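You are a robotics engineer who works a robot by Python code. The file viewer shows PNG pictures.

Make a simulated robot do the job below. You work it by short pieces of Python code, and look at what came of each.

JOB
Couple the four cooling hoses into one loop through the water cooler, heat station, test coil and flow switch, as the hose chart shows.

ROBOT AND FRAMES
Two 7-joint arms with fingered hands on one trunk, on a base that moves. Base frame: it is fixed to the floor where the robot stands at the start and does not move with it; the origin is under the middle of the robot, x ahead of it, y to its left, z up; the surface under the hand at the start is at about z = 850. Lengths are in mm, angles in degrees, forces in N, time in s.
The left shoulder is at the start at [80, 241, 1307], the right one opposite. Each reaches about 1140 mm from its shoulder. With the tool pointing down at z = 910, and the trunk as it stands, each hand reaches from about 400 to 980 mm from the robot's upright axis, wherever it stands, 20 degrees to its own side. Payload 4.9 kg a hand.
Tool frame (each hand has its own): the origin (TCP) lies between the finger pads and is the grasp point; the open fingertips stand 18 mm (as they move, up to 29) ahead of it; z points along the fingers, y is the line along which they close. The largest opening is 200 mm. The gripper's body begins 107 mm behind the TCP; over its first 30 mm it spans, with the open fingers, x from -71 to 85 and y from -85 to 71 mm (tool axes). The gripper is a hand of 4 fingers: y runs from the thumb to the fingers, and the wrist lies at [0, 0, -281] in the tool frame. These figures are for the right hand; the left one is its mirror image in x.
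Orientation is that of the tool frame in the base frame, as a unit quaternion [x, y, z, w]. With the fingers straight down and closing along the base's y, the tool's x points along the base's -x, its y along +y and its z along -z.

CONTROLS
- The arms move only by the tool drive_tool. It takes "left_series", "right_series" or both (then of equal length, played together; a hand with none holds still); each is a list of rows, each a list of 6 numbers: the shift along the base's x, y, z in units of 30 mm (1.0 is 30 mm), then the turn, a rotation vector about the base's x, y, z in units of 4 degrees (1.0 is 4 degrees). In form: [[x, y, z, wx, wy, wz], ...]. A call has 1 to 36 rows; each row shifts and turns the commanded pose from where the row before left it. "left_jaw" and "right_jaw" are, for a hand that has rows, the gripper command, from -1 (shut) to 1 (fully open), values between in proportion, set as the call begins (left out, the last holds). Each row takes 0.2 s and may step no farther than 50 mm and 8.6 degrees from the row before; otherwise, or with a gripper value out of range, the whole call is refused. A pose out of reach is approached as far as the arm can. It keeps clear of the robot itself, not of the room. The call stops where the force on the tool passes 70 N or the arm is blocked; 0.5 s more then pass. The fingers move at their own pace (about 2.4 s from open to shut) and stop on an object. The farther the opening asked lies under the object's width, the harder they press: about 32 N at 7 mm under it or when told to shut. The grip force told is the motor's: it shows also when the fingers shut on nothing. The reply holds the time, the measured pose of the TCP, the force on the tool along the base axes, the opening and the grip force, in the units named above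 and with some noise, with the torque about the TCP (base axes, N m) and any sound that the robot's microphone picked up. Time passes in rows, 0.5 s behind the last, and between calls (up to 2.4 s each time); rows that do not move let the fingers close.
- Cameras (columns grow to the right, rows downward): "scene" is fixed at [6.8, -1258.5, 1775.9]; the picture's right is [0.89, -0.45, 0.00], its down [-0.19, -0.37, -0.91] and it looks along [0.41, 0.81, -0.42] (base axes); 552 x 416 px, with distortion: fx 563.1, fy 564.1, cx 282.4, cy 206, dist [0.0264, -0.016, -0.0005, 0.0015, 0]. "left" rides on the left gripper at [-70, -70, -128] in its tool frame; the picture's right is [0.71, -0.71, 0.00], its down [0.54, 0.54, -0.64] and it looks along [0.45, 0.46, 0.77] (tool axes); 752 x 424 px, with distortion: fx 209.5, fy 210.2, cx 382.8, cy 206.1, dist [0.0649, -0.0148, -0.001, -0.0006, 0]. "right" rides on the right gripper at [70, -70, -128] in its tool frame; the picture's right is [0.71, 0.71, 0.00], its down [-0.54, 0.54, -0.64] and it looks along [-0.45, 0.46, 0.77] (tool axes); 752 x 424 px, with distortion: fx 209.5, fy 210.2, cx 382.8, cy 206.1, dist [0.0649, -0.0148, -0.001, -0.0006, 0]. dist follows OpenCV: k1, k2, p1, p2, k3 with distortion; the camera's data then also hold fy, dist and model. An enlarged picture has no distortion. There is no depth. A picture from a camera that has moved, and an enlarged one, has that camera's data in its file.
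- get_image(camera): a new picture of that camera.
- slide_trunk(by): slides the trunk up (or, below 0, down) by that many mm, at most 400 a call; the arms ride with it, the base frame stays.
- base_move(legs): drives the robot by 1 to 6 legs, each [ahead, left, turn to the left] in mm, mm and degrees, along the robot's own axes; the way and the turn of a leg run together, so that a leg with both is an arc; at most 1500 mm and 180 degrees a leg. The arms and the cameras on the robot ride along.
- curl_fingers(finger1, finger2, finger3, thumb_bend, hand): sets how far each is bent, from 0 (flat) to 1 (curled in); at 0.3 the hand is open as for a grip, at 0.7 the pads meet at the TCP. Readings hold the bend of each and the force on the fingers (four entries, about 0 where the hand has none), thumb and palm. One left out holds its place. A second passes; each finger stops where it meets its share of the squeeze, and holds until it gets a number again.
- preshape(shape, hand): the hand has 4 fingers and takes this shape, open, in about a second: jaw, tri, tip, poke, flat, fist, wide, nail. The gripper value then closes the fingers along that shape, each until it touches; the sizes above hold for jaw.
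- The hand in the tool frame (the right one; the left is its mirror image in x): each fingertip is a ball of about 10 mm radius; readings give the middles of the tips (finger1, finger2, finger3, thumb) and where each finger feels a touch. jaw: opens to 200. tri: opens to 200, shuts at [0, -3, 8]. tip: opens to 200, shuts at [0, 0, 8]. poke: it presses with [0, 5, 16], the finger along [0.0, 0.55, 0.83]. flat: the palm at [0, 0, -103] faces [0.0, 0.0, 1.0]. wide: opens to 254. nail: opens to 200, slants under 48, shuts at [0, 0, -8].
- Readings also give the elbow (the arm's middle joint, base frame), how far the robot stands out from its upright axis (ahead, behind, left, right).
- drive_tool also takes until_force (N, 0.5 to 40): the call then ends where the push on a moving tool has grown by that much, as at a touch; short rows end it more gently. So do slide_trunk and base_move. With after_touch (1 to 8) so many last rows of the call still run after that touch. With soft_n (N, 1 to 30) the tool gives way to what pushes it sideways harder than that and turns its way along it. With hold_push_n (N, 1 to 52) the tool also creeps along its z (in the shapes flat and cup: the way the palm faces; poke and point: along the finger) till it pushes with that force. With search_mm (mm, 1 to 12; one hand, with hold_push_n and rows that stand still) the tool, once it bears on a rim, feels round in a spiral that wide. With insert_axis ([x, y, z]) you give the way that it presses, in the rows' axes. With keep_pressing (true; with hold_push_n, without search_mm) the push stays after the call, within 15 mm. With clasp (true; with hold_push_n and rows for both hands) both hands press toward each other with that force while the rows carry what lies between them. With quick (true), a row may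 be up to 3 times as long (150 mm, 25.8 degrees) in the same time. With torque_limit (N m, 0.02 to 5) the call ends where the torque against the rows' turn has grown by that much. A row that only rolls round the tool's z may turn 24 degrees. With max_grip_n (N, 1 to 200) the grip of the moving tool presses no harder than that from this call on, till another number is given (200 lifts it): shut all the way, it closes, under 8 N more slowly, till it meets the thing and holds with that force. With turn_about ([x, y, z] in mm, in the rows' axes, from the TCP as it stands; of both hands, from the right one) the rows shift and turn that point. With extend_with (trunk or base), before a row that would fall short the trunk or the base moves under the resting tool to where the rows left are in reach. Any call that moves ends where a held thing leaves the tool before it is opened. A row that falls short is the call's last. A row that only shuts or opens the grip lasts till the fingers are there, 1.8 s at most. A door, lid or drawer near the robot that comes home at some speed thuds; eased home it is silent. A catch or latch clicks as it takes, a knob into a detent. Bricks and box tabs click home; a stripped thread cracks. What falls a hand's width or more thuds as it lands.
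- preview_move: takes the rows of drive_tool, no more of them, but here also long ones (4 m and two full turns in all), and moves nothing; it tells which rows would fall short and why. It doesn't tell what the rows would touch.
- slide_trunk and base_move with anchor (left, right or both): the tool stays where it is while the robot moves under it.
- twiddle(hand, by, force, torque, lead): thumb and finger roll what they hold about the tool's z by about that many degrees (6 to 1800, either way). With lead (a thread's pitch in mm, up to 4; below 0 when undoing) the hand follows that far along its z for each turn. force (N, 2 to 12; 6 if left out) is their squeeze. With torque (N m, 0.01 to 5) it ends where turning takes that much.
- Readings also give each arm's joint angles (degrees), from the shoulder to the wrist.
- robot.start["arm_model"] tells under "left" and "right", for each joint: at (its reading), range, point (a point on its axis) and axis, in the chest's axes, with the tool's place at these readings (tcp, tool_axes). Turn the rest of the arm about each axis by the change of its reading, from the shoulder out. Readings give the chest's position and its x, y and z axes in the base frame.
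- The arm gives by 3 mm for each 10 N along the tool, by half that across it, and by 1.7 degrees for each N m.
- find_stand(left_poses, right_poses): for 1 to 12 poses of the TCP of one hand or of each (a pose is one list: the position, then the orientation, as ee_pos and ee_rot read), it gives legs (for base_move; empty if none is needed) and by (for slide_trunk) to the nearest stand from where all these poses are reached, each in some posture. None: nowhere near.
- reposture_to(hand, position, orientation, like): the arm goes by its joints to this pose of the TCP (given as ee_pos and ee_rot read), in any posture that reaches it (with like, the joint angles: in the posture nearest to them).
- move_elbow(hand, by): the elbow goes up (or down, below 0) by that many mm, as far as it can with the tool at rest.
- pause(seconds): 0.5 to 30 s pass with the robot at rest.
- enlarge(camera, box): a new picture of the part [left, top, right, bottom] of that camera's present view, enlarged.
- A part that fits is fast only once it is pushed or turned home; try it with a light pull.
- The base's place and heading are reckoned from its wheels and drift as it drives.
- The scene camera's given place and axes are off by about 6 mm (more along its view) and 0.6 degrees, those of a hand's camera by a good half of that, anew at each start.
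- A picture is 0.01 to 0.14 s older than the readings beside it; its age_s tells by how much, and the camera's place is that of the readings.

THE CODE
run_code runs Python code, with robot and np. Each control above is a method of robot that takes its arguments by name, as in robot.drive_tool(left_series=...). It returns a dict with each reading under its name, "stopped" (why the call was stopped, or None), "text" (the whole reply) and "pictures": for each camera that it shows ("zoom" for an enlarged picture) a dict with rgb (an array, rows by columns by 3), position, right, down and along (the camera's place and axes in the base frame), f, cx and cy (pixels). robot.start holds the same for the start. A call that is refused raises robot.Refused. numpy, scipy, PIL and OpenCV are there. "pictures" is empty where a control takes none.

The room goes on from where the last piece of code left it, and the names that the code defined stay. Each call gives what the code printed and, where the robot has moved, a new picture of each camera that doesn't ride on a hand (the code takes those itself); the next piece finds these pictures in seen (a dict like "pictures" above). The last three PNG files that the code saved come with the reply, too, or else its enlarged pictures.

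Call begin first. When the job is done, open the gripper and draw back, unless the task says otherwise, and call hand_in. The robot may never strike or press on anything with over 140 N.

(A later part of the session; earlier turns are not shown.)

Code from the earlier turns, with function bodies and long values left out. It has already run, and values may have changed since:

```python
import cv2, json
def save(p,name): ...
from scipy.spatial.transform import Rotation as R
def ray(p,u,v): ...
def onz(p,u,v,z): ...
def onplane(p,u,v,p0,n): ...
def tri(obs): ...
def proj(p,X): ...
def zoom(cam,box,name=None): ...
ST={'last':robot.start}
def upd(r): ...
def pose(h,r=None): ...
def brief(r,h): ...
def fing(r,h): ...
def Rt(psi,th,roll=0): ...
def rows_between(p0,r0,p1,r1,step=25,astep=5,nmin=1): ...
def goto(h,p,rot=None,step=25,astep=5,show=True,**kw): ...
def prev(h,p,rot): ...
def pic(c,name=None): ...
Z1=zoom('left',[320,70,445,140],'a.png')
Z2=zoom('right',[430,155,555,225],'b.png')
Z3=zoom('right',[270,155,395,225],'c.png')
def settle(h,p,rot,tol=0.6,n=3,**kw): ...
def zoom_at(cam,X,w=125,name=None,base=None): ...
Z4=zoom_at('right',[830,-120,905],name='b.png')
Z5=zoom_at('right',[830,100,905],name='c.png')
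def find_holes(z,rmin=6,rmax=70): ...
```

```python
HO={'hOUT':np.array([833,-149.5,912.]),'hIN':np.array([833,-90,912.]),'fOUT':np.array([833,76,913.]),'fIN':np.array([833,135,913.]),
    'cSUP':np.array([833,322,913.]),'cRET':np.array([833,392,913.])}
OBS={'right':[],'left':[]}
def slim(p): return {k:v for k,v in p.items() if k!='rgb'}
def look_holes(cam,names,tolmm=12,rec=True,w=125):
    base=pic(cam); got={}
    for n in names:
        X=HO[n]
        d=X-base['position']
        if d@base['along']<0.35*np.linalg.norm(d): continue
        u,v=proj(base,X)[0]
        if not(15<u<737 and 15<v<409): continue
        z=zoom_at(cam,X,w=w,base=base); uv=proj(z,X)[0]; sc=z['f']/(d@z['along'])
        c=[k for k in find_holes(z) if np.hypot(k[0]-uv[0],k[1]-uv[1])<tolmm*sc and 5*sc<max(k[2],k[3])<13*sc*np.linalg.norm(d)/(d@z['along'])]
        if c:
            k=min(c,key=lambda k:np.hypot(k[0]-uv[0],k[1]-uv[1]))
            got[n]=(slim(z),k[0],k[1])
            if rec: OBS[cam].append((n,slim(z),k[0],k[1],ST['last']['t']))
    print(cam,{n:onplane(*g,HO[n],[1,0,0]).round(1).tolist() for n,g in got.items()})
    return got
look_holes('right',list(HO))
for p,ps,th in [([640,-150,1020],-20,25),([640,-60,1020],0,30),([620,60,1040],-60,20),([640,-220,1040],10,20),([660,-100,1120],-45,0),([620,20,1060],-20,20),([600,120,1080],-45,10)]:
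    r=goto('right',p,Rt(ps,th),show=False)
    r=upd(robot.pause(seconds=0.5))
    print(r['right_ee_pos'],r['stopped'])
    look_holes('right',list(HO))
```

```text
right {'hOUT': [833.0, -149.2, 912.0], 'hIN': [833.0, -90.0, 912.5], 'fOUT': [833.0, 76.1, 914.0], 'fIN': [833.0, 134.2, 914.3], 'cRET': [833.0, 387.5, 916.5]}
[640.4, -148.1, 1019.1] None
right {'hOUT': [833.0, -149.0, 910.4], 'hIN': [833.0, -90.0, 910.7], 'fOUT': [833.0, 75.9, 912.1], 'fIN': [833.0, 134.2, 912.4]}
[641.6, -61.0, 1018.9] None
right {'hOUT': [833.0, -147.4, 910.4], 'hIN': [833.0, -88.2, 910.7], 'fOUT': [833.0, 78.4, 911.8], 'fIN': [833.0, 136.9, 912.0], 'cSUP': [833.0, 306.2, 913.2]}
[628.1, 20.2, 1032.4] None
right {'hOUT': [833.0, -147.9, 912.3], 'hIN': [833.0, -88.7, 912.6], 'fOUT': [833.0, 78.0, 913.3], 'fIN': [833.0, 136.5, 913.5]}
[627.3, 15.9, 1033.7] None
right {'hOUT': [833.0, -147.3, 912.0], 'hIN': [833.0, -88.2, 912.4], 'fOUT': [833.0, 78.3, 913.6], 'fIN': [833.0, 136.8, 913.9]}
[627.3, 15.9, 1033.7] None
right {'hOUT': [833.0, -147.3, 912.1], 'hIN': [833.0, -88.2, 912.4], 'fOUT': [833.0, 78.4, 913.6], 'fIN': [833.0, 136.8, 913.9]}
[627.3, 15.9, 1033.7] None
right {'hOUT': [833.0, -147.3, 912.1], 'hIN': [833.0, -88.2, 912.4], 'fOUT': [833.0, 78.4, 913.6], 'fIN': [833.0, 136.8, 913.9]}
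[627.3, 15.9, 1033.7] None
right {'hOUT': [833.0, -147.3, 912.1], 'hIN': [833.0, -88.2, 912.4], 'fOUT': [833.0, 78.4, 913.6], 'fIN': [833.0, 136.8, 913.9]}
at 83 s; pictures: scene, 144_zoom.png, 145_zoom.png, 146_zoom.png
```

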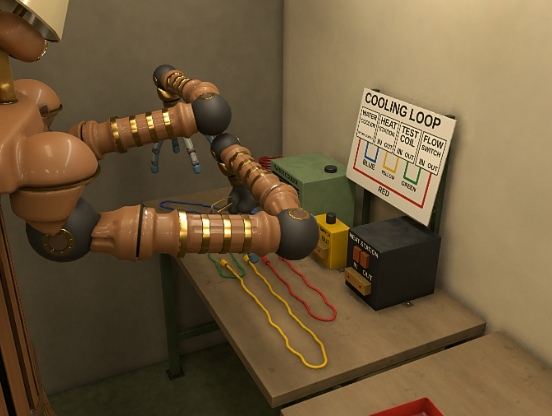

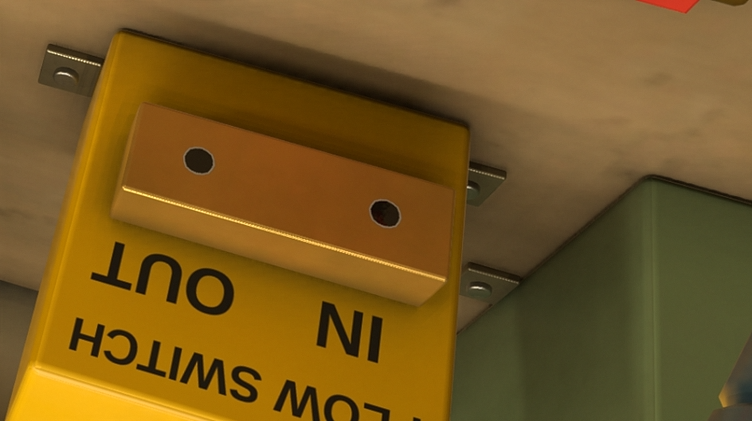

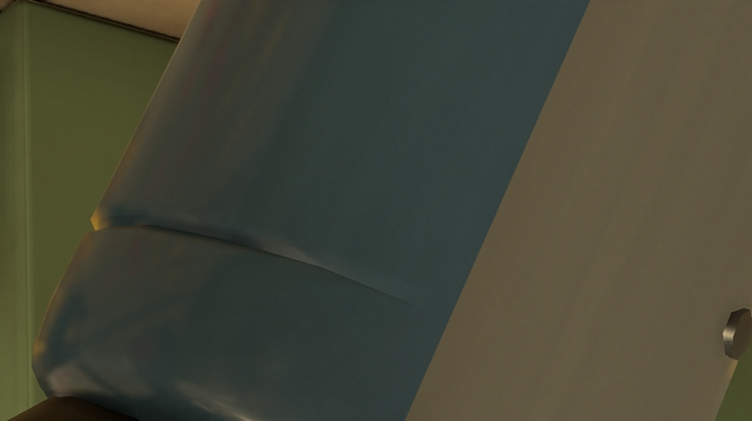

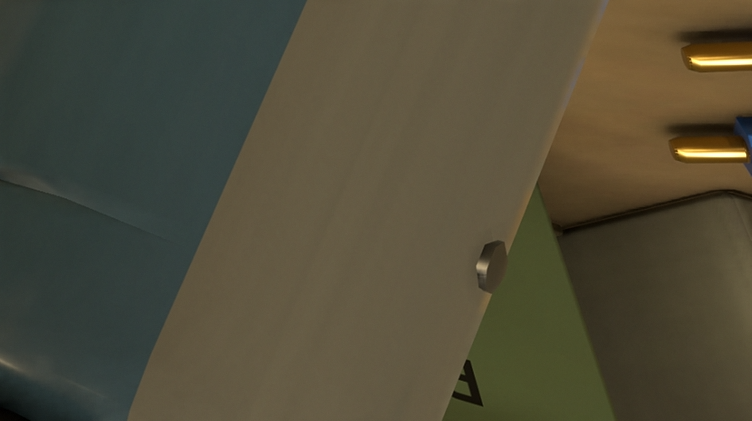

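```python
r=upd(robot.pause(seconds=0.5)); print(r['text'])
print(prev('right',[640,-220,1040],Rt(10,20)))
zoom('scene',[130,50,330,260],'a.png')
```

```text
t: 83.9
left_ee_pos: [560.1, 518.7, 1119.3]
left_ee_rot: [-0.001, 0.996, 0.002, 0.085]
left_ft_force: [0.2, -0.1, -0.1]
left_mean force: [-0.1, -0.01, -0.05]
left_ft_torque: [-0.02, 0.0, 0.02]
left_gripper_width: 199.9
left_finger_force: 0.2
left_shape: jaw
left_bend: [0.3, 0.3, 0.3, 0.3]
left_finger forces: [0.0, 0.1, 0.0, 0.1, 0.0, 0.0]
left_fingertips: [[-109.9, 0.5, 8.3], [-0.3, 110.7, 8.1], [109.8, -0.4, 8.5], [-0.2, -109.6, 8.2]]
left_joint angles: [-23.7, 100.0, 83.5, 117.8, -91.8, -91.7, -4.5]
left_elbow: [497.9, 98.9, 1384.2]
right_ee_pos: [627.3, 16.0, 1033.7]
right_ee_rot: [0.322, 0.924, -0.059, 0.196]
right_ft_force: [-0.1, -0.6, 0.0]
right_mean force: [0.15, -0.17, -0.31]
right_ft_torque: [-0.02, 0.0, 0.01]
right_gripper_width: 254.0
right_finger_force: 0.0
right_shape: wide
right_bend: [0.1, 0.11, 0.11, 0.0]
right_finger forces: [0.0, 0.1, 0.0, 0.1, 0.1, 0.0]
right_fingertips: [[138.4, -0.3, -9.0], [0.3, 137.9, -8.8], [-138.1, -0.5, -8.6], [-0.7, -137.6, -11.8]]
right_joint angles: [16.8, 80.4, -83.7, 111.5, 63.3, -113.6, 36.3]
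right_elbow: [514.7, -331.2, 1231.2]
trunk travel left (down, up): [-321.0, 519.0]
robot x, y, heading: [2.6, -0.8, -0.2]
stands out: [740.0, 300.0, 639.0, 395.0]
chest position: [6.8, 0.5, 1301.4]
chest axes: [[1.0, 0.0, -0.0051], [0.0, 1.0, -0.0006], [0.0051, 0.0006, 1.0]]
right hand would fall short: row 1, 2, 3, 4, 5, 6, 7 (row 1: the arm would meet the other arm; short by 34.0 mm and 7.0 degrees; another posture of the arm reaches the last pose; with extend_with the robot looks for a place from which the rows are in reach)
right fingertips at the last pose, as now bent (base frame): [[510.0, -245.0, 1001.0], [614.0, -86.0, 1048.0], [766.0, -200.0, 1095.0], [661.0, -357.0, 1051.0]]
at 84 s; pictures: scene, a.png
```

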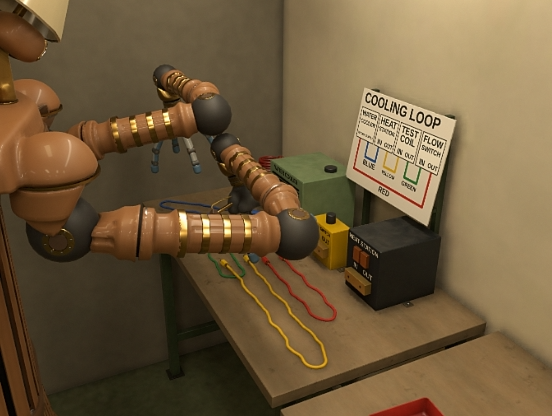

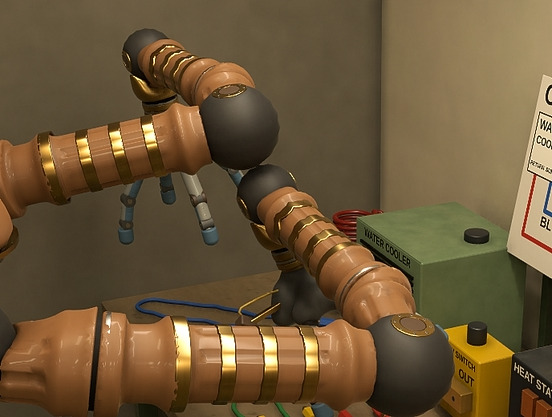

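```python
p0,r0=pose('right')
print(prev('right',p0+[0,-150,0],r0))
r=goto('right',p0+[0,-150,0],r0)
print(r['text'][-600:])
```

```text
right hand would fall short: row 1, 2 (row 1: the arm would meet the other arm; short by 36.0 mm and 0.0 degrees; another posture of the arm reaches the last pose; with extend_with the robot looks for a place from which the rows are in reach)
right fingertips at the last pose, as now bent (base frame): [[527.0, -54.0, 986.0], [711.0, -25.0, 1044.0], [725.0, -213.0, 1097.0], [540.0, -241.0, 1042.0]]
goto right pos [ 627.4   14.7 1033.8] err [  0.1 148.7   0.1] aerr [0. 0. 0.] F [0.4, 1.1, -0.2] stop None elbow [515.8, -330.6, 1233.5]
9, -8.8], [-138.1, -0.5, -8.6], [-0.7, -137.6, -11.8]]
right_joint angles: [16.9, 80.4, -83.7, 111.6, 63.3, -113.6, 36.2]
right_elbow: [515.8, -330.6, 1233.5]
right hand out of reach, approached as far as the arm can: row 1 (row 1: the arm would meet the other arm; short by 26.0 mm and 0.0 degrees)
right joints allow a turn about the tool's z of: [130.0, 0.0]
trunk travel left (down, up): [-321.0, 519.0]
robot x, y, heading: [2.6, -0.8, -0.2]
stands out: [740.0, 300.0, 639.0, 396.0]
chest position: [6.8, 0.4, 1301.4]
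chest axes: [[1.0, 0.0, -0.0051], [0.0, 1.0, -0.0006], [0.0051, 0.0006, 1.0]]
at 84 s; pictures: scene
```

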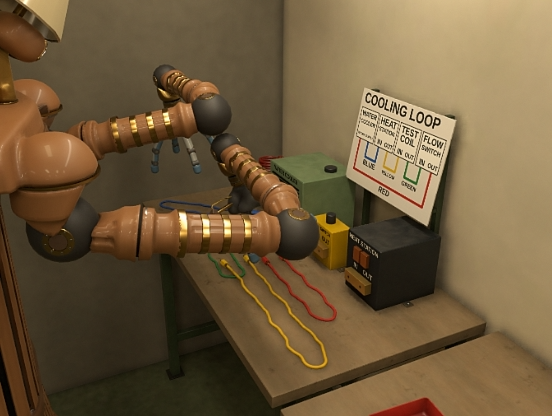

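```python
p0,r0=pose('right'); q0,s0=pose('left')
for d in ([0,-48,0],[0,0,-40],[0,-35,-30],[30,-30,-20],[-30,-30,-20]):
    print('R',d,robot.preview_move(right_series=[list(np.r_[np.array(d)/30,0,0,0])])['text'].split('\n')[0])
for d in ([0,45,0],[0,0,45],[0,35,35],[-30,25,25]):
    print('L',d,robot.preview_move(left_series=[list(np.r_[np.array(d)/30,0,0,0])])['text'].split('\n')[0])
```

```text
R [0, -48, 0] right hand would fall short: row 1 (row 1: the arm would meet the other arm; short by 47.0 mm and 0.0 degrees; another posture of the arm reaches the last pose; with extend_with the robot looks for a place from which the rows are in reach)
R [0, 0, -40] every row is in reach
R [0, -35, -30] every row is in reach
R [30, -30, -20] every row is in reach
R [-30, -30, -20] every row is in reach
L [0, 45, 0] every row is in reach
L [0, 0, 45] every row is in reach
L [0, 35, 35] every row is in reach
L [-30, 25, 25] every row is in reach
at 84 s; pictures: scene
```

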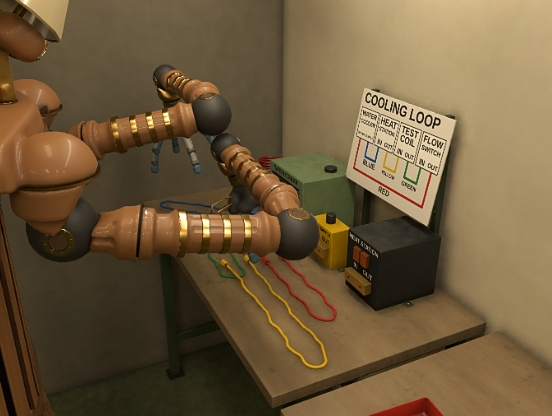

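```python
def goto(h,p,rot=None,step=25,astep=5,show=True,**kw):
    p0,r0=pose(h)
    if rot is None: rot=r0
    rows=rows_between(p0,r0,p,rot,step,astep)
    while rows:
        r=upd(robot.drive_tool(**{h+'_series':rows[:36]},**kw)); rows=rows[36:]
        if r['stopped']: break
    p1,r1=pose(h)
    bad=[l for l in r['text'].split('\n') if 'out of reach' in l or 'sound' in l or 'heard' in l]
    if show or bad or r['stopped']: print('goto',h,'pos',p1,'err',p1-np.array(p),'aerr',(r1*rot.inv()).as_rotvec(degrees=True),'F',r[h+'_ft_force'],'stop',r['stopped'],'elbow',r[h+'_elbow'],'J',r[h+'_joint angles'],bad)
    if (bad and any('out of reach' in b for b in bad) and np.linalg.norm(p1-np.array(p))>10): raise RuntimeError('fell short')
    return r
r=goto('left',q0+[0,20,100],s0)
r=goto('right',[600,-200,1060],Rt(-20,15))
r=goto('right',[560,-380,1120],Rt(0,10))
def Rl(psi,th,roll=0):
    return R.from_euler('z',psi,degrees=True)*R.from_euler('y',-th,degrees=True)*R.from_euler('x',roll,degrees=True)*R.from_quat([1,0,0,0])
print(prev('left',[620,350,1230],Rt(0,10)))
```

```text
goto left pos [ 558.   538.5 1221.4] err [-2.  -0.2  2.1] aerr [0. 0. 0.] F [0.3, 1.1, 1.2] stop None elbow [493.7, 129.9, 1437.1] J [-20.7, 106.2, 75.8, 111.5, -100.2, -97.1, -2.8] []
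goto right pos [ 601.9 -199.9 1061.1] err [1.9 0.1 1.1] aerr [ 0.5 -0.2 -0. ] F [-0.5, -0.2, 0.3] stop None elbow [387.4, -566.9, 1326.7] J [51.9, 92.5, -86.7, 128.0, 78.9, -92.2, 5.9] []
goto right pos [ 562.5 -381.4 1118.6] err [ 2.5 -1.4 -1.4] aerr [-0.  -0.2  0.2] F [1.0, -0.7, -0.6] stop None elbow [214.7, -668.0, 1331.4] J [77.5, 93.1, -77.7, 126.9, 91.9, -91.3, -40.3] []
every row is in reach
left fingertips at the last pose, as now bent (base frame): [[732.0, 351.0, 1240.0], [624.0, 462.0, 1220.0], [516.0, 352.0, 1201.0], [623.0, 242.0, 1221.0]]
at 91 s; pictures: scene
```

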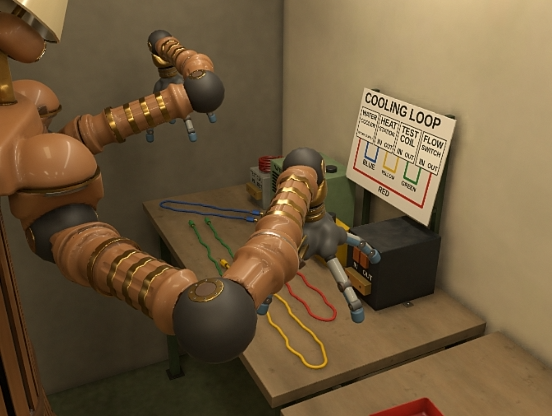

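```python
r=upd(robot.drive_tool(left_series=[[0]*6],left_jaw=-0.3))
r=goto('left',[600,400,1240],Rt(0,10))
try:
    r=upd(robot.reposture_to(hand='left',position=[600,200,1240],orientation=list(Rl(0,10).as_quat()),like=[45,100,-75,115,90,-95,-10]))
    print(r['text'])
except robot.Refused as e: print('refused',e)
```

```text
goto left pos [ 600.5  397.  1238.1] err [ 0.5 -3.  -1.9] aerr [ 0.  -0.3 -0.2] F [-0.3, -0.5, -0.6] stop None elbow [442.4, 9.1, 1423.9] J [-37.7, 103.8, 71.4, 114.9, -100.0, -98.8, 10.1] []
refused it found no way there; nothing moved
at 96 s; pictures: scene
```

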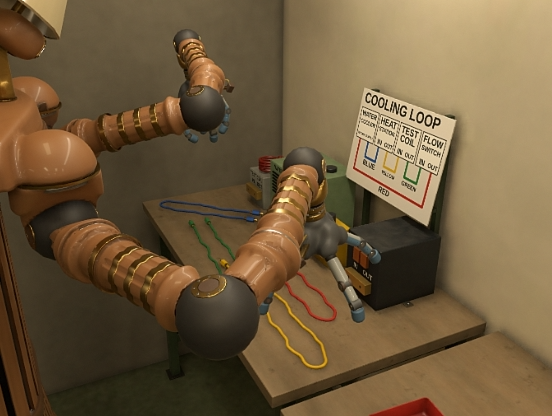

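```python
from scipy.optimize import least_squares
AM=robot.start['arm_model']
def chest(r=None):
    r=r or ST['last']; return np.array(r['chest position']),np.array(r['chest axes']).T
def fk(h,q,ch=None):
    m=AM[h]; Rm=np.eye(3); t=np.zeros(3); pts=[]
    for i in range(7):
        a=np.array(m['axis'][i]); p=np.array(m['point'][i]); pts.append(Rm@p+t)
        Ri=R.from_rotvec(a/np.linalg.norm(a)*np.radians(q[i]-m['at'][i])).as_matrix()
        t=t+Rm@(p-Ri@p); Rm=Rm@Ri
    c,A=ch or chest()
    return A@(Rm@np.array(m['tcp'])+t)+c, R.from_matrix(A@Rm@np.array(m['tool_axes']).T), np.array([A@p+c for p in pts])
for h in ('left','right'):
    p,rr,pts=fk(h,ST['last'][h+'_joint angles']); print(p,pose(h)[0],(rr*pose(h)[1].inv()).as_rotvec(degrees=True),pts[3],ST['last'][h+'_elbow'])
def ik(h,p,rot,q0,ch=None,fix=None,wreg=0.02):
    lo,hi=np.array(AM[h]['range']).T
    def f(q):
        pp,rr,_=fk(h,q,ch)
        e=np.r_[pp-p,(rr*rot.inv()).as_rotvec(degrees=True)*5,(q-q0)*wreg]
        if fix: e=np.r_[e,[(q[i]-v)*2 for i,v in fix.items()]]
        return e
    s=least_squares(f,np.clip(q0,lo+2.1,hi-2.1),bounds=(lo+2,hi-2))
    return s.x,np.linalg.norm(s.fun[:6])
q=np.array(ST['last']['left_joint angles'])
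for P,rot in (([720,330,1180],Rt(0,10)),):
    for dz in (0,200):
        c,A=chest(); ch=(c+[0,0,dz],A); qq=q.copy()
        for j3 in (70,50,30,10,-10,-30,-50,-70):
            qq,e=ik('left',np.array(P),rot,qq,ch,{2:j3}); print(dz,qq,round(e,1),fk('left',qq,ch)[2][3])
```

```text
[ 594.9  396.1 1242.9] [ 600.5  397.  1238.1] [ 0.1 -0.3 -0.1] [ 444.1    3.1 1428.4] [442.4, 9.1, 1423.9]
[ 556.7 -382.9 1121.7] [ 562.5 -381.4 1118.7] [ 0.1 -0.3  0. ] [ 216.7 -672.2 1337.1] [218.1, -666.7, 1340.2]
0 [ -36.4   88.7   70.    99.9  -82.9 -105.5   29.2] 0.0 [ 462.1    1.6 1313. ]
0 [ -33.8   80.7   61.6  100.3  -75.6 -113.    31.5] 8.6 [ 468.9   19.4 1256.1]
0 [ -33.9   78.4   59.2  100.8  -74.1 -113.    32.8] 21.9 [ 466.2   19.2 1240.1]
0 [ -33.8   76.    56.6  101.2  -72.5 -113.    34.3] 35.6 [ 463.7   20.8 1223.2]
0 [ -33.4   73.4   53.7  101.4  -70.5 -113.    36.2] 50.4 [ 461.2   24.5 1204.8]
0 [ -32.6   70.4   50.3  101.5  -68.  -113.    38.5] 67.0 [ 458.6   31.4 1183.6]
0 [ -31.1   66.4   45.9  101.5  -64.1 -113.    42. ] 87.5 [ 455.3   44.4 1156.4]
0 [  54.5   88.7  -70.    99.9   85.1 -102.7  133.5] 0.0 [ 370.4  578.  1314.6]
200 [ -36.3   61.4   70.   102.8  -55.3 -107.9   37.2] 0.0 [ 424.2   31.9 1307.2]
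200 [ -32.6   53.3   60.   102.4  -46.8 -113.    44.4] 11.7 [ 411.    67.4 1258.3]
200 [ -29.8   47.5   52.4  101.9  -40.4 -113.    50.9] 34.4 [ 396.8   93.1 1226. ]
200 [  -3.5   29.4   14.6  106.5   -7.  -113.    75.7] 77.5 [ 333.7  232.5 1139.5]
200 [  26.7   31.2  -20.8  105.4   16.3 -113.    92.4] 72.1 [ 322.8  343.4 1147.7]
200 [  46.    46.1  -49.8  102.    41.3 -113.   111.6] 31.0 [ 338.9  460.4 1219.7]
200 [  49.1   51.5  -57.4  102.5   47.3 -113.   117.8] 8.9 [ 344.2  489.1 1249.6]
200 [  54.3   61.3  -70.   102.8   57.9 -105.4  125.9] 0.0 [ 344.1  538.2 1308.7]
at 96 s; pictures: none, as the robot has not moved
```

```python
c,A=chest(); ch=(c+[0,0,250],A); qq=q.copy()
P=np.array([780,320,1400.]); rot=Rt(0,55)
for j3 in (70,50,30,10,-10,-30,-50,-70):
    qq,e=ik('left',P,rot,qq,ch,{2:j3}); pts=fk('left',qq,ch)[2]; print(qq,round(e,1),pts[3],pts[5])
```

```text
[-43.   61.2  70.  123.9 -23.1 -94.3  35.8] 0.0 [ 397.3   -6.7 1355.8] [ 550.1  319.9 1561. ]
[ -30.6   44.    50.   123.9  -10.7 -100.5   56.3] 0.0 [ 379.3   96.7 1255.8] [ 550.   319.9 1561. ]
[ -15.1   35.6   30.   123.9   -1.7 -102.    70.3] 0.0 [ 364.2  182.  1216.6] [ 550.   319.9 1561. ]
[   1.6   32.2   10.   123.9    5.4 -101.6   81.1] 0.0 [ 351.8  252.1 1202.9] [ 550.   319.9 1561. ]
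[  18.6   32.2  -10.   123.9   11.6 -100.2   90.8] 0.0 [ 340.1  317.5 1203.1] [ 550.   319.9 1560.9]
[ 35.3  35.6 -30.  123.9  18.  -97.5 101.2] 0.0 [ 327.6  387.5 1217.3] [ 550.   319.9 1560.9]
[ 50.8  43.9 -50.  123.9  25.4 -92.4 114.1] 0.0 [ 312.4  472.4 1257. ] [ 550.   319.9 1560.9]
[ 63.2  61.1 -70.  123.9  34.2 -81.7 132.4] 0.0 [ 293.8  575.  1357.4] [ 550.   319.9 1560.9]
at 96 s; pictures: none, as the robot has not moved
```

```python
r=upd(robot.slide_trunk(by=250)); print(r['stopped'],r['left_ee_pos'],r['right_ee_pos'],r['chest position'])
r=goto('left',[780,320,1400],Rt(0,55))
qq=np.array(r['left_joint angles'])
for j3 in (35,0,-35,-70):
    qq,e=ik('left',P,rot,qq,None,{2:j3})
    try:
        r=upd(robot.reposture_to(hand='left',position=list(P),orientation=list(rot.as_quat()),like=list(map(float,qq))))
        print(qq,r['left_joint angles'],r['left_ee_pos'],r['left_elbow'],r['stopped'])
    except robot.Refused as ex: print('refused',ex); break
```

```text
None [601.5, 397.7, 1489.8] [563.7, -381.1, 1367.1] [5.9, -3.2, 1556.6]
goto left pos [ 780.8  319.7 1397.9] err [ 0.8 -0.3 -2.1] aerr [-0.2  0.3 -0.2] F [-0.4, -0.2, 0.7] stop None elbow [409.5, -66.1, 1581.4] J [-48.5, 92.8, 91.4, 124.7, -36.9, -77.3, 5.9] []
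[ -19.    36.9   35.   124.1   -3.4 -101.9   67.2] [-47.8, 77.1, 81.3, 125.1, -31.4, -86.7, 20.0] [779.9, 319.1, 1400.0] [402.2, -54.5, 1464.5] None
[  10.1   31.8    0.   124.2    8.5 -101.4   86. ] [-47.5, 75.6, 80.3, 125.1, -30.8, -87.5, 21.3] [780.0, 319.3, 1400.1] [402.7, -51.3, 1454.7] None
refused it found no way there; nothing moved
at 104 s; pictures: scene
```

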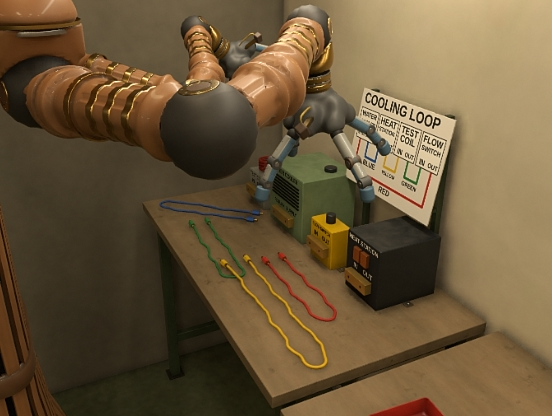

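```python
r=goto('left',[800,480,1420],Rt(0,65))
for i in range(3):
    r=upd(robot.move_elbow(hand='left',by=-150)); print(r['left_joint angles'],r['left_ee_pos'],r['left_elbow'],r['stopped'],[l for l in r['text'].split('\n') if 'elbow' in l and not l.startswith(('left_','right_'))])
```

```text
goto left pos [ 801.2  481.5 1420. ] err [1.2 1.5 0. ] aerr [-0.2 -0.1 -0.3] F [0.9, 0.2, 0.8] stop None elbow [486.7, 84.7, 1458.4] J [-26.7, 76.4, 82.9, 116.9, -15.2, -94.0, 11.9] []
[-20.2, 55.6, 64.8, 116.9, -0.5, -97.1, 35.3] [800.4, 482.4, 1419.0] [447.9, 146.0, 1318.0] None []
[12.2, 34.2, 19.1, 116.9, 20.2, -91.1, 67.8] [800.4, 482.8, 1419.1] [353.0, 314.9, 1209.1] None []
[24.0, 32.9, 4.7, 116.9, 24.1, -88.5, 74.4] [800.3, 482.8, 1418.8] [332.4, 356.1, 1204.3] None []
at 111 s; pictures: scene
```

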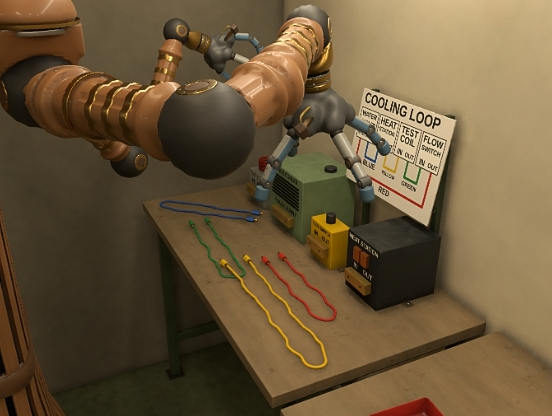

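```python
P=np.array([790,330,1400.]); rot=Rl(0,55)
qq,e=ik('left',P,rot,np.array([55,50,-60,120,30,-85,-60.]),None,{2:-65}); print(qq,e,fk('left',qq)[2][3])
try:
    r=upd(robot.reposture_to(hand='left',position=list(P),orientation=list(rot.as_quat()),like=list(map(float,qq))))
    print(r['left_joint angles'],r['left_ee_pos'],r['left_elbow'],r['stopped'])
except robot.Refused as ex: print('refused',ex)
```

```text
[ 60.8  56.9 -65.  122.1  33.  -83.7 -53.3] 0.0013964053611273655 [ 299.9  554.7 1328.8]
[67.8, 78.3, -81.6, 123.3, 39.9, -70.2, -33.4] [788.7, 330.1, 1401.2] [285.9, 632.4, 1471.4] None
at 116 s; pictures: scene
```

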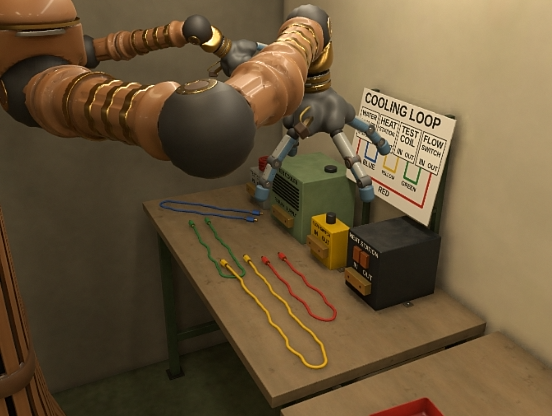

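```python
r=goto('left',[620,380,1300],Rl(0,25))
r=upd(robot.slide_trunk(by=-200)); print(r['stopped'],r['left_ee_pos'],r['right_ee_pos'],r['chest position'])
r=upd(robot.preshape(shape='wide',hand='left')); r=upd(robot.pause(seconds=1.5))
r=goto('left',[630,420,1050],Rl(25,20))
P3=pic('left','a.png')
Z6=zoom_at('left',[833,600,930],w=200,name='b.png')
Z7=zoom_at('left',[833,350,930],w=200,name='c.png')
```

```text
goto left pos [ 621.6  380.8 1297.5] err [ 1.6  0.8 -2.5] aerr [ 0.1 -0.1 -0.1] F [0.7, -0.1, -1.1] stop None elbow [208.1, 669.2, 1496.1] J [78.9, 81.6, -85.9, 129.7, 66.8, -82.2, -40.0] []
None [623.2, 380.1, 1098.1] [561.8, -379.4, 1169.4] [3.9, 0.5, 1358.8]
goto left pos [ 629.8  420.1 1049.1] err [-0.2  0.1 -0.9] aerr [-0.   0.1  0.2] F [0.7, 0.6, -0.6] stop None elbow [234.1, 656.4, 1271.9] J [75.4, 79.0, -89.6, 123.6, 61.8, -90.1, -18.3] []
at 125 s; pictures: scene, a.png, b.png, c.png
```

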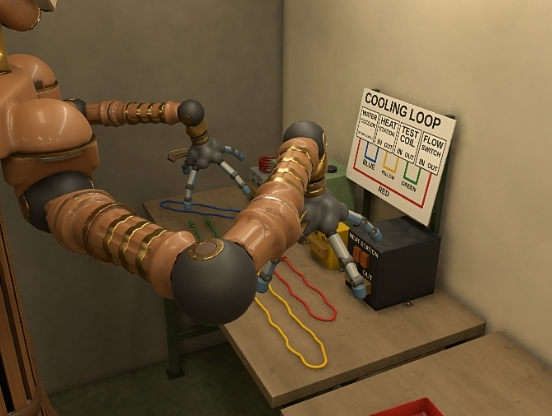

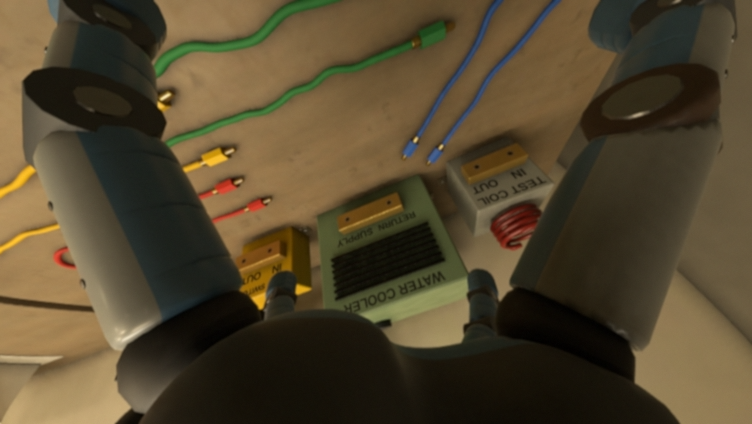

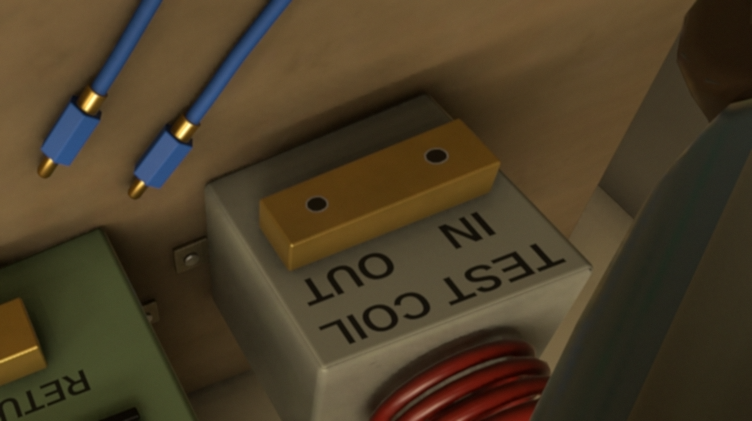

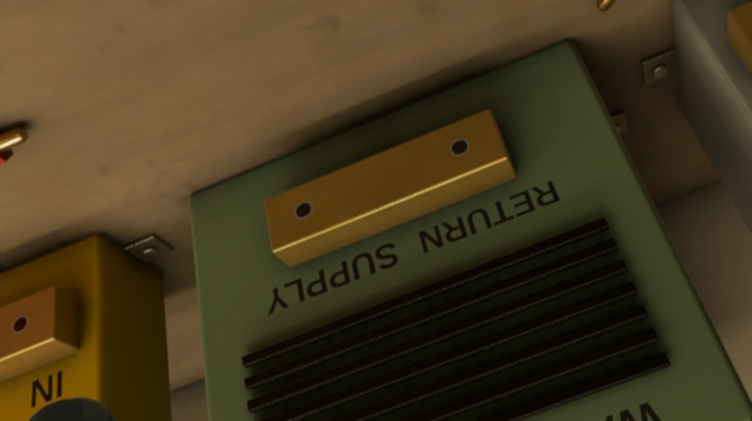

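```python
for n,z,uv in [('tOUT',Z6,(317,204)),('tIN',Z6,(437,156)),('cSUP',Z7,(303,210)),('cRET',Z7,(460,147))]:
    HO[n]=onplane(z,*uv,[833,0,0],[1,0,0]); print(n,HO[n])
look_holes('left',list(HO))
for p,ps,th in [([640,560,1020],10,25),([630,480,1010],45,25),([660,560,1110],45,0),([640,420,1020],-5,30),([640,280,1010],20,25),([640,200,1020],0,30),([650,100,1090],40,5),([640,20,1020],10,25)]:
    r=goto('left',p,Rl(ps,th),show=False)
    r=upd(robot.pause(seconds=0.5))
    print(r['left_ee_pos'],r['left_joint angles'])
    look_holes('left',list(HO))
save(pic('left'),'a.png')
```

```text
tOUT [833.  575.3 911.7]
tIN [833.  634.8 911.5]
cSUP [833.  312.1 913.5]
cRET [833.  402.1 913. ]
left {'fOUT': [833.0, 78.1, 915.0], 'fIN': [833.0, 137.9, 914.6], 'cSUP': [833.0, 312.4, 913.3], 'cRET': [833.0, 401.8, 912.8], 'tOUT': [833.0, 575.2, 911.4], 'tIN': [833.0, 634.5, 911.0]}
[639.2, 559.2, 1022.1] [89.1, 77.8, -91.7, 114.4, 63.5, -72.8, -53.2]
left {'fOUT': [833.0, 75.2, 914.8], 'fIN': [833.0, 135.9, 914.3], 'cSUP': [833.0, 312.5, 913.3], 'cRET': [833.0, 402.8, 912.9], 'tOUT': [833.0, 577.4, 911.7], 'tIN': [833.0, 637.0, 911.3]}
[630.6, 480.5, 1009.0] [77.2, 73.4, -92.1, 121.0, 49.5, -95.2, -4.2]
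left {'fOUT': [833.0, 75.1, 915.2], 'cSUP': [833.0, 310.8, 913.7], 'cRET': [833.0, 400.6, 913.2], 'tOUT': [833.0, 574.2, 912.0], 'tIN': [833.0, 633.5, 911.7]}
[659.9, 559.5, 1106.6] [71.8, 83.7, -79.4, 92.0, 83.7, -100.7, -26.3]
left {'cSUP': [833.0, 316.4, 921.3], 'cRET': [833.0, 405.0, 921.3], 'tOUT': [833.0, 576.4, 920.8], 'tIN': [833.0, 635.0, 920.7]}
[636.2, 420.4, 1023.2] [85.9, 73.0, -92.9, 126.2, 56.9, -73.0, -53.5]
left {'hIN': [833.0, -95.9, 912.7], 'fOUT': [833.0, 76.8, 912.4], 'fIN': [833.0, 137.3, 912.2], 'cSUP': [833.0, 313.2, 911.7], 'cRET': [833.0, 403.1, 911.5], 'tOUT': [833.0, 576.7, 911.1]}
[642.1, 278.1, 1010.8] [61.9, 68.0, -90.9, 127.7, 46.5, -98.7, -11.0]
left {'fOUT': [833.0, 74.9, 912.9], 'fIN': [833.0, 135.3, 912.5], 'cSUP': [833.0, 310.7, 911.4], 'cRET': [833.0, 400.3, 910.7]}
[640.8, 202.8, 1021.2] [58.8, 69.6, -93.3, 131.6, 44.2, -90.6, -21.3]
left {'hOUT': [833.0, -157.9, 910.8], 'hIN': [833.0, -96.4, 910.7], 'fOUT': [833.0, 76.7, 910.2], 'fIN': [833.0, 137.3, 910.0], 'cSUP': [833.0, 313.0, 909.4], 'cRET': [833.0, 402.7, 909.1]}
[649.0, 100.2, 1089.3] [35.3, 84.8, -84.4, 108.9, 82.1, -98.9, 22.6]
left {'hOUT': [833.0, -156.5, 913.1], 'hIN': [833.0, -95.9, 913.1], 'fOUT': [833.0, 74.9, 912.7], 'fIN': [833.0, 134.9, 912.5], 'cSUP': [833.0, 309.6, 912.1], 'cRET': [833.0, 398.9, 912.1]}
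[642.1, 20.1, 1016.4] [28.1, 85.3, -98.5, 119.2, 57.0, -89.9, 12.8]
left {'hOUT': [833.0, -154.5, 910.9], 'hIN': [833.0, -93.8, 910.6], 'fOUT': [833.0, 77.5, 909.7], 'fIN': [833.0, 137.7, 909.3]}
at 147 s; pictures: scene, a.png
```

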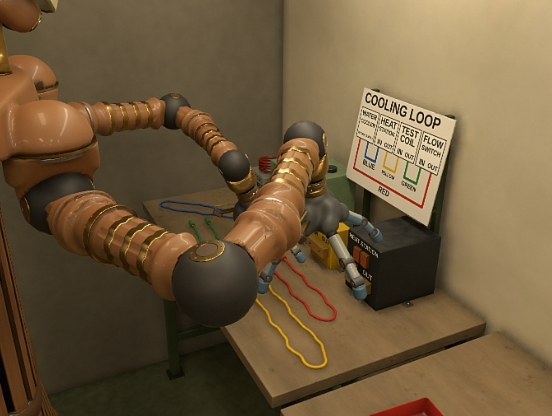

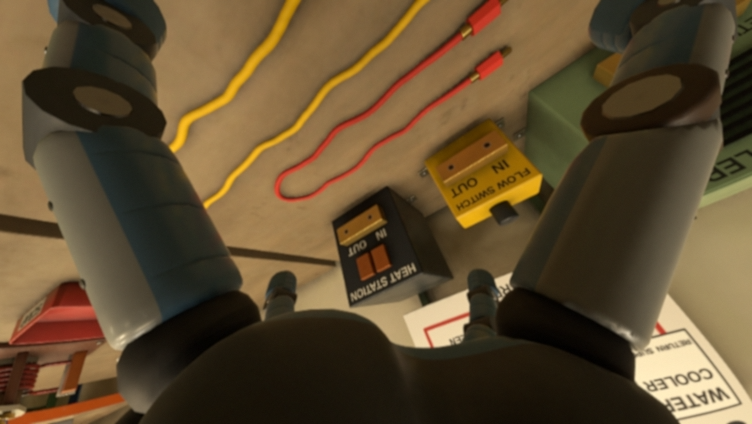

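```python
def corr(p,d):
    M=np.array([p['right'],p['down'],p['along']],float).T
    U,_,Vt=np.linalg.svd(M); M=U@Vt
    q=dict(p); q['position']=np.array(p['position'])+M@d[:3]
    M2=M@R.from_rotvec(np.radians(d[3:])).as_matrix()
    q['right'],q['down'],q['along']=M2.T; return q
def bundle(OBS,verbose=True):
    names=list(HO); views=[]; obs=[]
    for cam in ('right','left'):
        for n,z,u,v,t in OBS[cam]:
            key=(cam,tuple(np.round(z['position'],0)))
            if key not in views: views.append(key)
            if any(o[0]==cam and o[1]==n and o[5]==views.index(key) for o in obs): continue
            obs.append((cam,n,z,u,v,views.index(key)))
    x0=np.r_[np.zeros(12),np.concatenate([HO[n] for n in names]),np.zeros(6*len(views))]
    N=12+3*len(names)
    def f(x):
        e=[]
        for cam,n,z,u,v,vi in obs:
            d=x[:6] if cam=='right' else x[6:12]
            q=corr(z,d+x[N+6*vi:N+6*vi+6]); i=names.index(n)
            e.append((proj(q,x[12+3*i:15+3*i])[0]-[u,v])/1.0)
        return np.r_[np.concatenate(e),x[:12]/np.tile([3,3,3,.35,.35,.35],2),x[N:]/np.tile([1.2,1.2,1.2,.12,.12,.12],len(views))]
    s=least_squares(f,x0,loss='soft_l1')
    x=s.x; cov=np.linalg.inv(s.jac.T@s.jac); sd=np.sqrt(np.diag(cov))
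    if verbose:
        print('rms px',np.sqrt(np.mean(s.fun[:2*len(obs)]**2)),'max',np.abs(s.fun[:2*len(obs)]).max())
        print('R',np.round(x[:6],2).tolist(),np.round(sd[:6],2).tolist());print('L',np.round(x[6:12],2).tolist(),np.round(sd[6:12],2).tolist())
        for i,n in enumerate(names): print(n,x[12+3*i:15+3*i],sd[12+3*i:15+3*i])
        for i,v in enumerate(views): print(v[0],np.round(x[N+6*i:N+6*i+6],2).tolist())
    return {'right':x[:6],'left':x[6:12]},{n:x[12+3*i:15+3*i] for i,n in enumerate(names)}
CAL,H2=bundle(OBS)
```

```text
rms px 0.12348447016016442 max 0.3895087952160452
R [-2.22, -1.77, -4.84, 0.06, -0.0, -0.09] [1.66, 2.32, 2.19, 0.2, 0.17, 0.15]
L [0.99, -0.28, 4.12, 0.01, 0.03, 0.51] [1.49, 1.8, 2.03, 0.16, 0.13, 0.14]
hOUT [ 832.3 -152.7  910.6] [1.8 1.7 2.4]
hIN [833.2 -93.  910.3] [1.7 1.6 2.4]
fOUT [835.4  76.7 909.9] [1.4 1.5 2.3]
fIN [836.  136.6 909.7] [1.4 1.6 2.2]
cSUP [838.1 311.7 909.3] [1.5 1.6 2.3]
cRET [839.3 401.8 909. ] [1.6 1.6 2.3]
tOUT [841.5 577.4 908.5] [2.1 1.7 2.5]
tIN [842.3 637.7 908.2] [2.3 1.8 2.6]
right [0.15, -0.22, -0.48, -0.01, 0.07, -0.09]
right [-0.26, 0.39, 0.25, -0.02, -0.03, -0.02]
right [-0.0, -0.06, -0.02, 0.0, -0.01, 0.02]
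right [0.05, -0.09, 0.02, 0.01, 0.0, 0.08]
right [-0.23, -0.24, -0.21, 0.02, -0.02, -0.0]
left [-0.01, 0.24, -0.9, -0.03, -0.06, 0.1]
left [0.45, 0.15, 0.42, 0.02, 0.05, 0.04]
left [-0.36, 0.56, 0.6, -0.02, 0.01, -0.01]
left [-0.41, -0.92, -0.41, 0.06, -0.04, 0.01]
left [0.11, -0.56, -0.89, -0.02, -0.0, -0.08]
left [0.37, -0.24, 0.17, 0.03, 0.03, 0.04]
left [-0.22, 0.38, 0.68, -0.01, 0.05, -0.05]
left [0.61, 0.03, 0.71, -0.01, -0.01, -0.02]
left [-0.33, 0.15, -0.09, -0.01, -0.03, 0.02]
at 147 s; pictures: none, as the robot has not moved
```

```python
HO.update(H2)
def cp(p,cam): return corr(p,CAL[cam])
def curl(h,wait=1.5,**kw):
    r=upd(robot.curl_fingers(hand=h,**kw))
    if wait: r=upd(robot.pause(seconds=wait))
    return r
r=goto('left',[640,20,1030],Rl(0,35))
curl('left',finger1=0.45,finger2=0.55,finger3=0.45,thumb_bend=0.55)
curl('left',2.5,finger3=1.0); r=curl('left',2.5,finger1=1.0); fing(r,'left')
r=goto('right',[600,-330,1080],Rt(45,30))
PR=pic('right','a.png'); PL=pic('left','b.png')
ZR=zoom_at('right',pose('left')[0]+[-50,0,50],w=220,name='c.png')
```

```text
goto left pos [ 638.8   18.6 1032.2] err [-1.2 -1.4  2.2] aerr [ 0.3 -0.1  0.2] F [-0.1, 0.8, -0.4] stop None elbow [487.3, 424.7, 1335.3] J [29.6, 89.0, -102.2, 126.8, 46.9, -87.5, 11.9] []
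fingers bend [0.87, 0.55, 1.0, 0.55] ff [0.1, 0.1, 0.0, 0.1, 0.0, 0.0] tips [[10.4, -0.4, -29.3], [-0.3, 46.4, 8.0], [-27.0, 0.9, -61.6], [0.1, -46.9, 8.0]] w 46.5
goto right pos [ 600.3 -330.6 1079.8] err [ 0.3 -0.6 -0.2] aerr [0.  0.1 0.1] F [-0.2, -0.4, 0.2] stop None elbow [168.7, -665.8, 1245.8] J [83.9, 75.7, -85.7, 127.5, 82.4, -71.9, -92.9] []
at 161 s; pictures: scene, a.png, b.png, c.png
```

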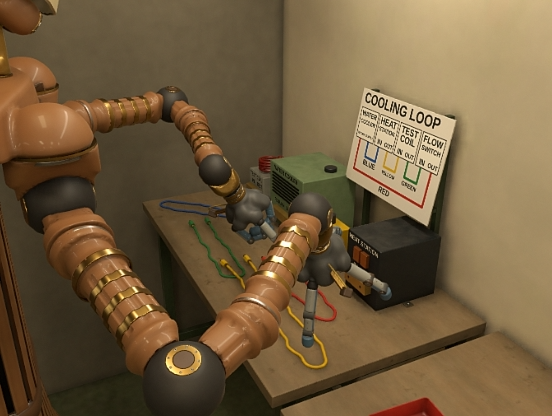

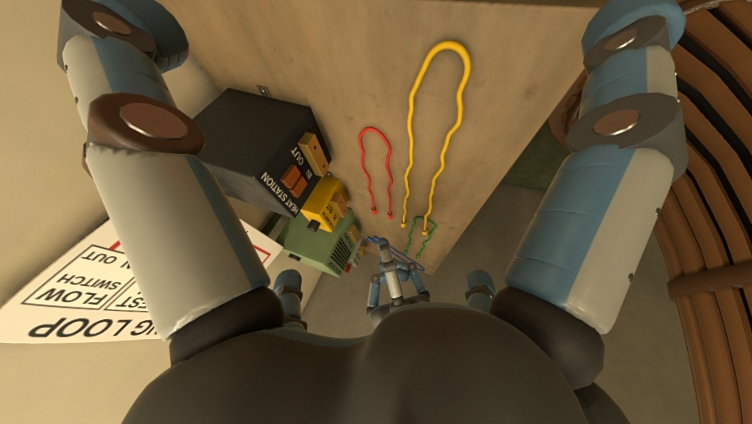

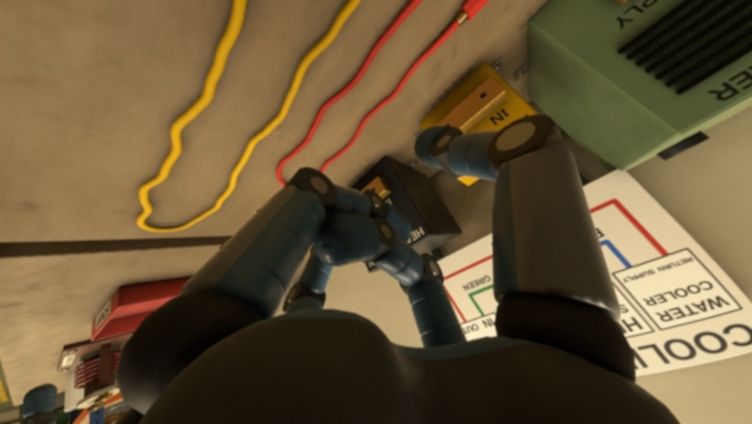

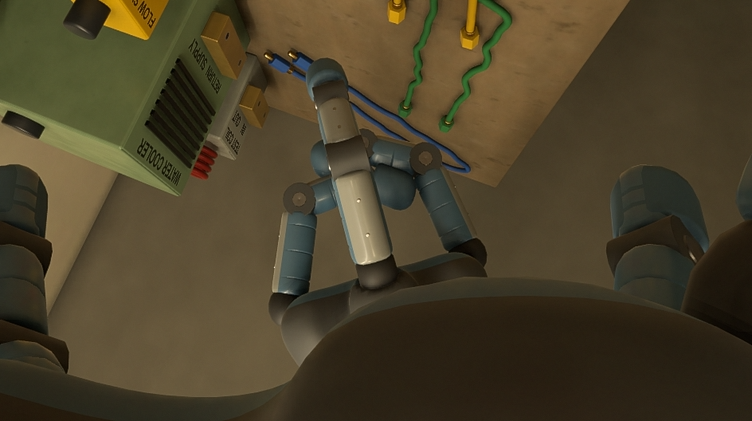

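```python
p0,r0=pose('left'); Zc=cp(ZR,'right'); ny=r0.apply([0,1,0])
for n,uv in [('front knuckle',(298,199)),('front edge',(283,199)),('rear knuckle',(426,158)),('rear top',(426,142)),('rear distal',(365,138)),('front base',(283,305)),('rear base',(470,255)),('body',(281,335))]:
    X=onplane(Zc,*uv,p0+ny*9,ny); print(n,r0.inv().apply(X-p0))
PLc=cp(PL,'left')
for th in (30,35,40):
    a=np.array([np.cos(np.radians(th)),0,np.sin(np.radians(th))])
    print(th,proj(PLc,[p0+r0.apply(np.array([0,0,8])+a*s) for s in (-16,0,16,30,60)]).tolist())
ZB=zoom_at('right',[845,-120,960],w=160,name='a.png')
ZB2=zoom('left',[330,120,455,190],'b.png')
```

```text
front knuckle [ 36.1   9.  -48.3]
front edge [ 45.4   9.  -45.7]
rear knuckle [-50.5   9.  -45. ]
rear top [-53.8   9.  -35.1]
rear distal [-15.9   9.  -22. ]
front base [  58.8    9.  -105.5]
rear base [ -57.9    9.  -107.5]
body [  63.4    9.  -120.7]
30 [[369.3523008683472, 186.64856185877738], [382.9102891414357, 191.04707075931418], [394.54787285087184, 194.81413381278333], [403.4676083613926, 197.69616552386216], [419.5110326725451, 202.86857319437286]]
35 [[370.058396155675, 188.19184292299497], [382.9102891414357, 191.04707075931418], [393.86811021209, 193.4743037496442], [402.21968761311064, 195.31978837624263], [417.1356198220442, 198.6063806567095]]
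40 [[370.87560331437265, 189.76874875231104], [382.9102891414357, 191.04707075931418], [393.11518355308266, 192.12491924427383], [400.857252368703, 192.93890569329307], [414.6056278958207, 194.37653273993766]]
at 161 s; pictures: a.png, b.png
```

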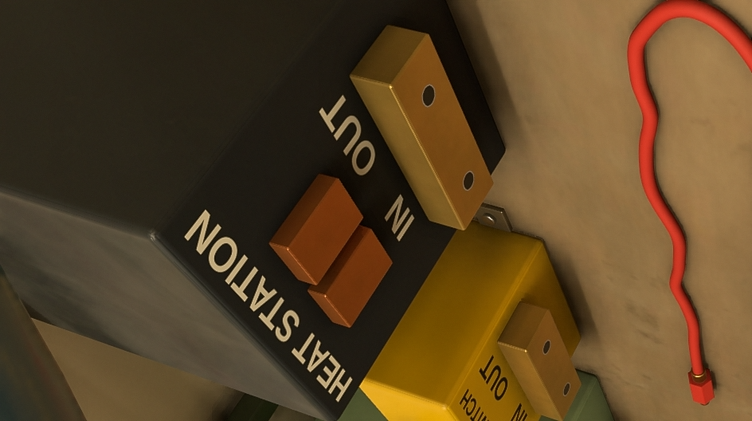

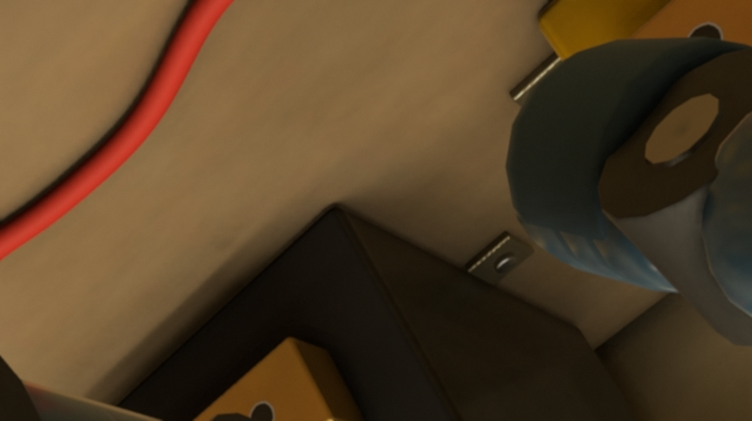

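```python
ZBc=cp(ZB,'right')
print('block top front',onplane(ZBc,392,82,HO['hOUT'],[1,0,0]),onplane(ZBc,463,229,HO['hOUT'],[1,0,0]))
X=onplane(ZBc,392,82,HO['hOUT'],[1,0,0]); print('block back',onz(ZBc,352,75,X[2]))
print('hole',onplane(ZBc,428,96,HO['hOUT'],[1,0,0]))
Xb=onz(ZBc,352,75,X[2])
for uv in [(318,176),(271,245)]:
    Y=onplane(ZBc,*uv,Xb,[1,0,0]); print('button root',Y)
print('button front',onz(ZBc,284,247,Y[2]))
curl('left',2,finger1=0.45); curl('left',2,finger3=0.45)
curl('left',2.5,finger1=1.0); r=curl('left',2.5,finger3=1.0); fing(r,'left')
for b in (0.58,0.6,0.62,0.64,0.66):
    r=curl('left',0.5,finger2=b,thumb_bend=b); fing(r,'left')
PL=pic('left','b.png'); zoom('left',[320,160,445,230],'c.png')
ZR=zoom_at('right',pose('left')[0]+[-50,0,50],w=160,name='a.png')
```

```text
block top front [ 832.3 -176.2  926. ] [832.3 -76.  928.7]
block back [ 853.7 -174.3  926. ]
hole [ 832.3 -153.2  910.9]
button root [ 853.7 -155.6  968.7]
button root [ 853.7 -154.1 1006.3]
button front [ 846.1 -155.9 1006.3]
fingers bend [1.0, 0.55, 0.87, 0.55] ff [0.0, 0.1, 0.0, 0.0, 0.1, 0.0] tips [[26.6, -0.5, -62.2], [-0.3, 46.4, 8.0], [-11.2, 0.2, -29.3], [0.1, -46.9, 8.0]] w 73.8
fingers bend [1.0, 0.57, 0.87, 0.57] ff [0.0, 0.0, 0.1, 0.0, 0.0, 0.0] tips [[26.6, -0.5, -62.2], [-0.4, 42.3, 7.4], [-12.3, 0.3, -31.5], [-0.1, -39.6, 5.7]] w 67.8
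fingers bend [1.0, 0.6, 0.88, 0.61] ff [0.1, 0.1, 0.1, 0.0, 0.0, 0.1] tips [[26.6, -0.5, -62.2], [-0.4, 34.5, 8.3], [-14.6, 0.0, -30.5], [0.0, -31.2, 5.8]] w 64.2
fingers bend [1.0, 0.62, 0.88, 0.63] ff [0.0, 0.1, 0.0, 0.0, 0.0, 0.1] tips [[26.6, -0.5, -62.2], [-0.4, 29.9, 6.9], [-14.6, 0.0, -30.5], [-0.4, -26.6, 6.3]] w 62.6
fingers bend [1.0, 0.64, 0.88, 0.65] ff [0.1, 0.1, 0.1, 0.1, 0.0, 0.0] tips [[26.6, -0.5, -62.2], [0.2, 24.5, 8.0], [-14.6, 0.0, -30.5], [-0.6, -20.8, 6.1]] w 61.0
fingers bend [1.0, 0.66, 0.88, 0.68] ff [0.0, 0.1, 0.0, 0.1, 0.1, 0.0] tips [[26.6, -0.5, -62.2], [0.0, 19.9, 7.5], [-14.6, 0.0, -30.5], [0.3, -16.1, 5.6]] w 59.7
at 183 s; pictures: scene, b.png, c.png, a.png
```

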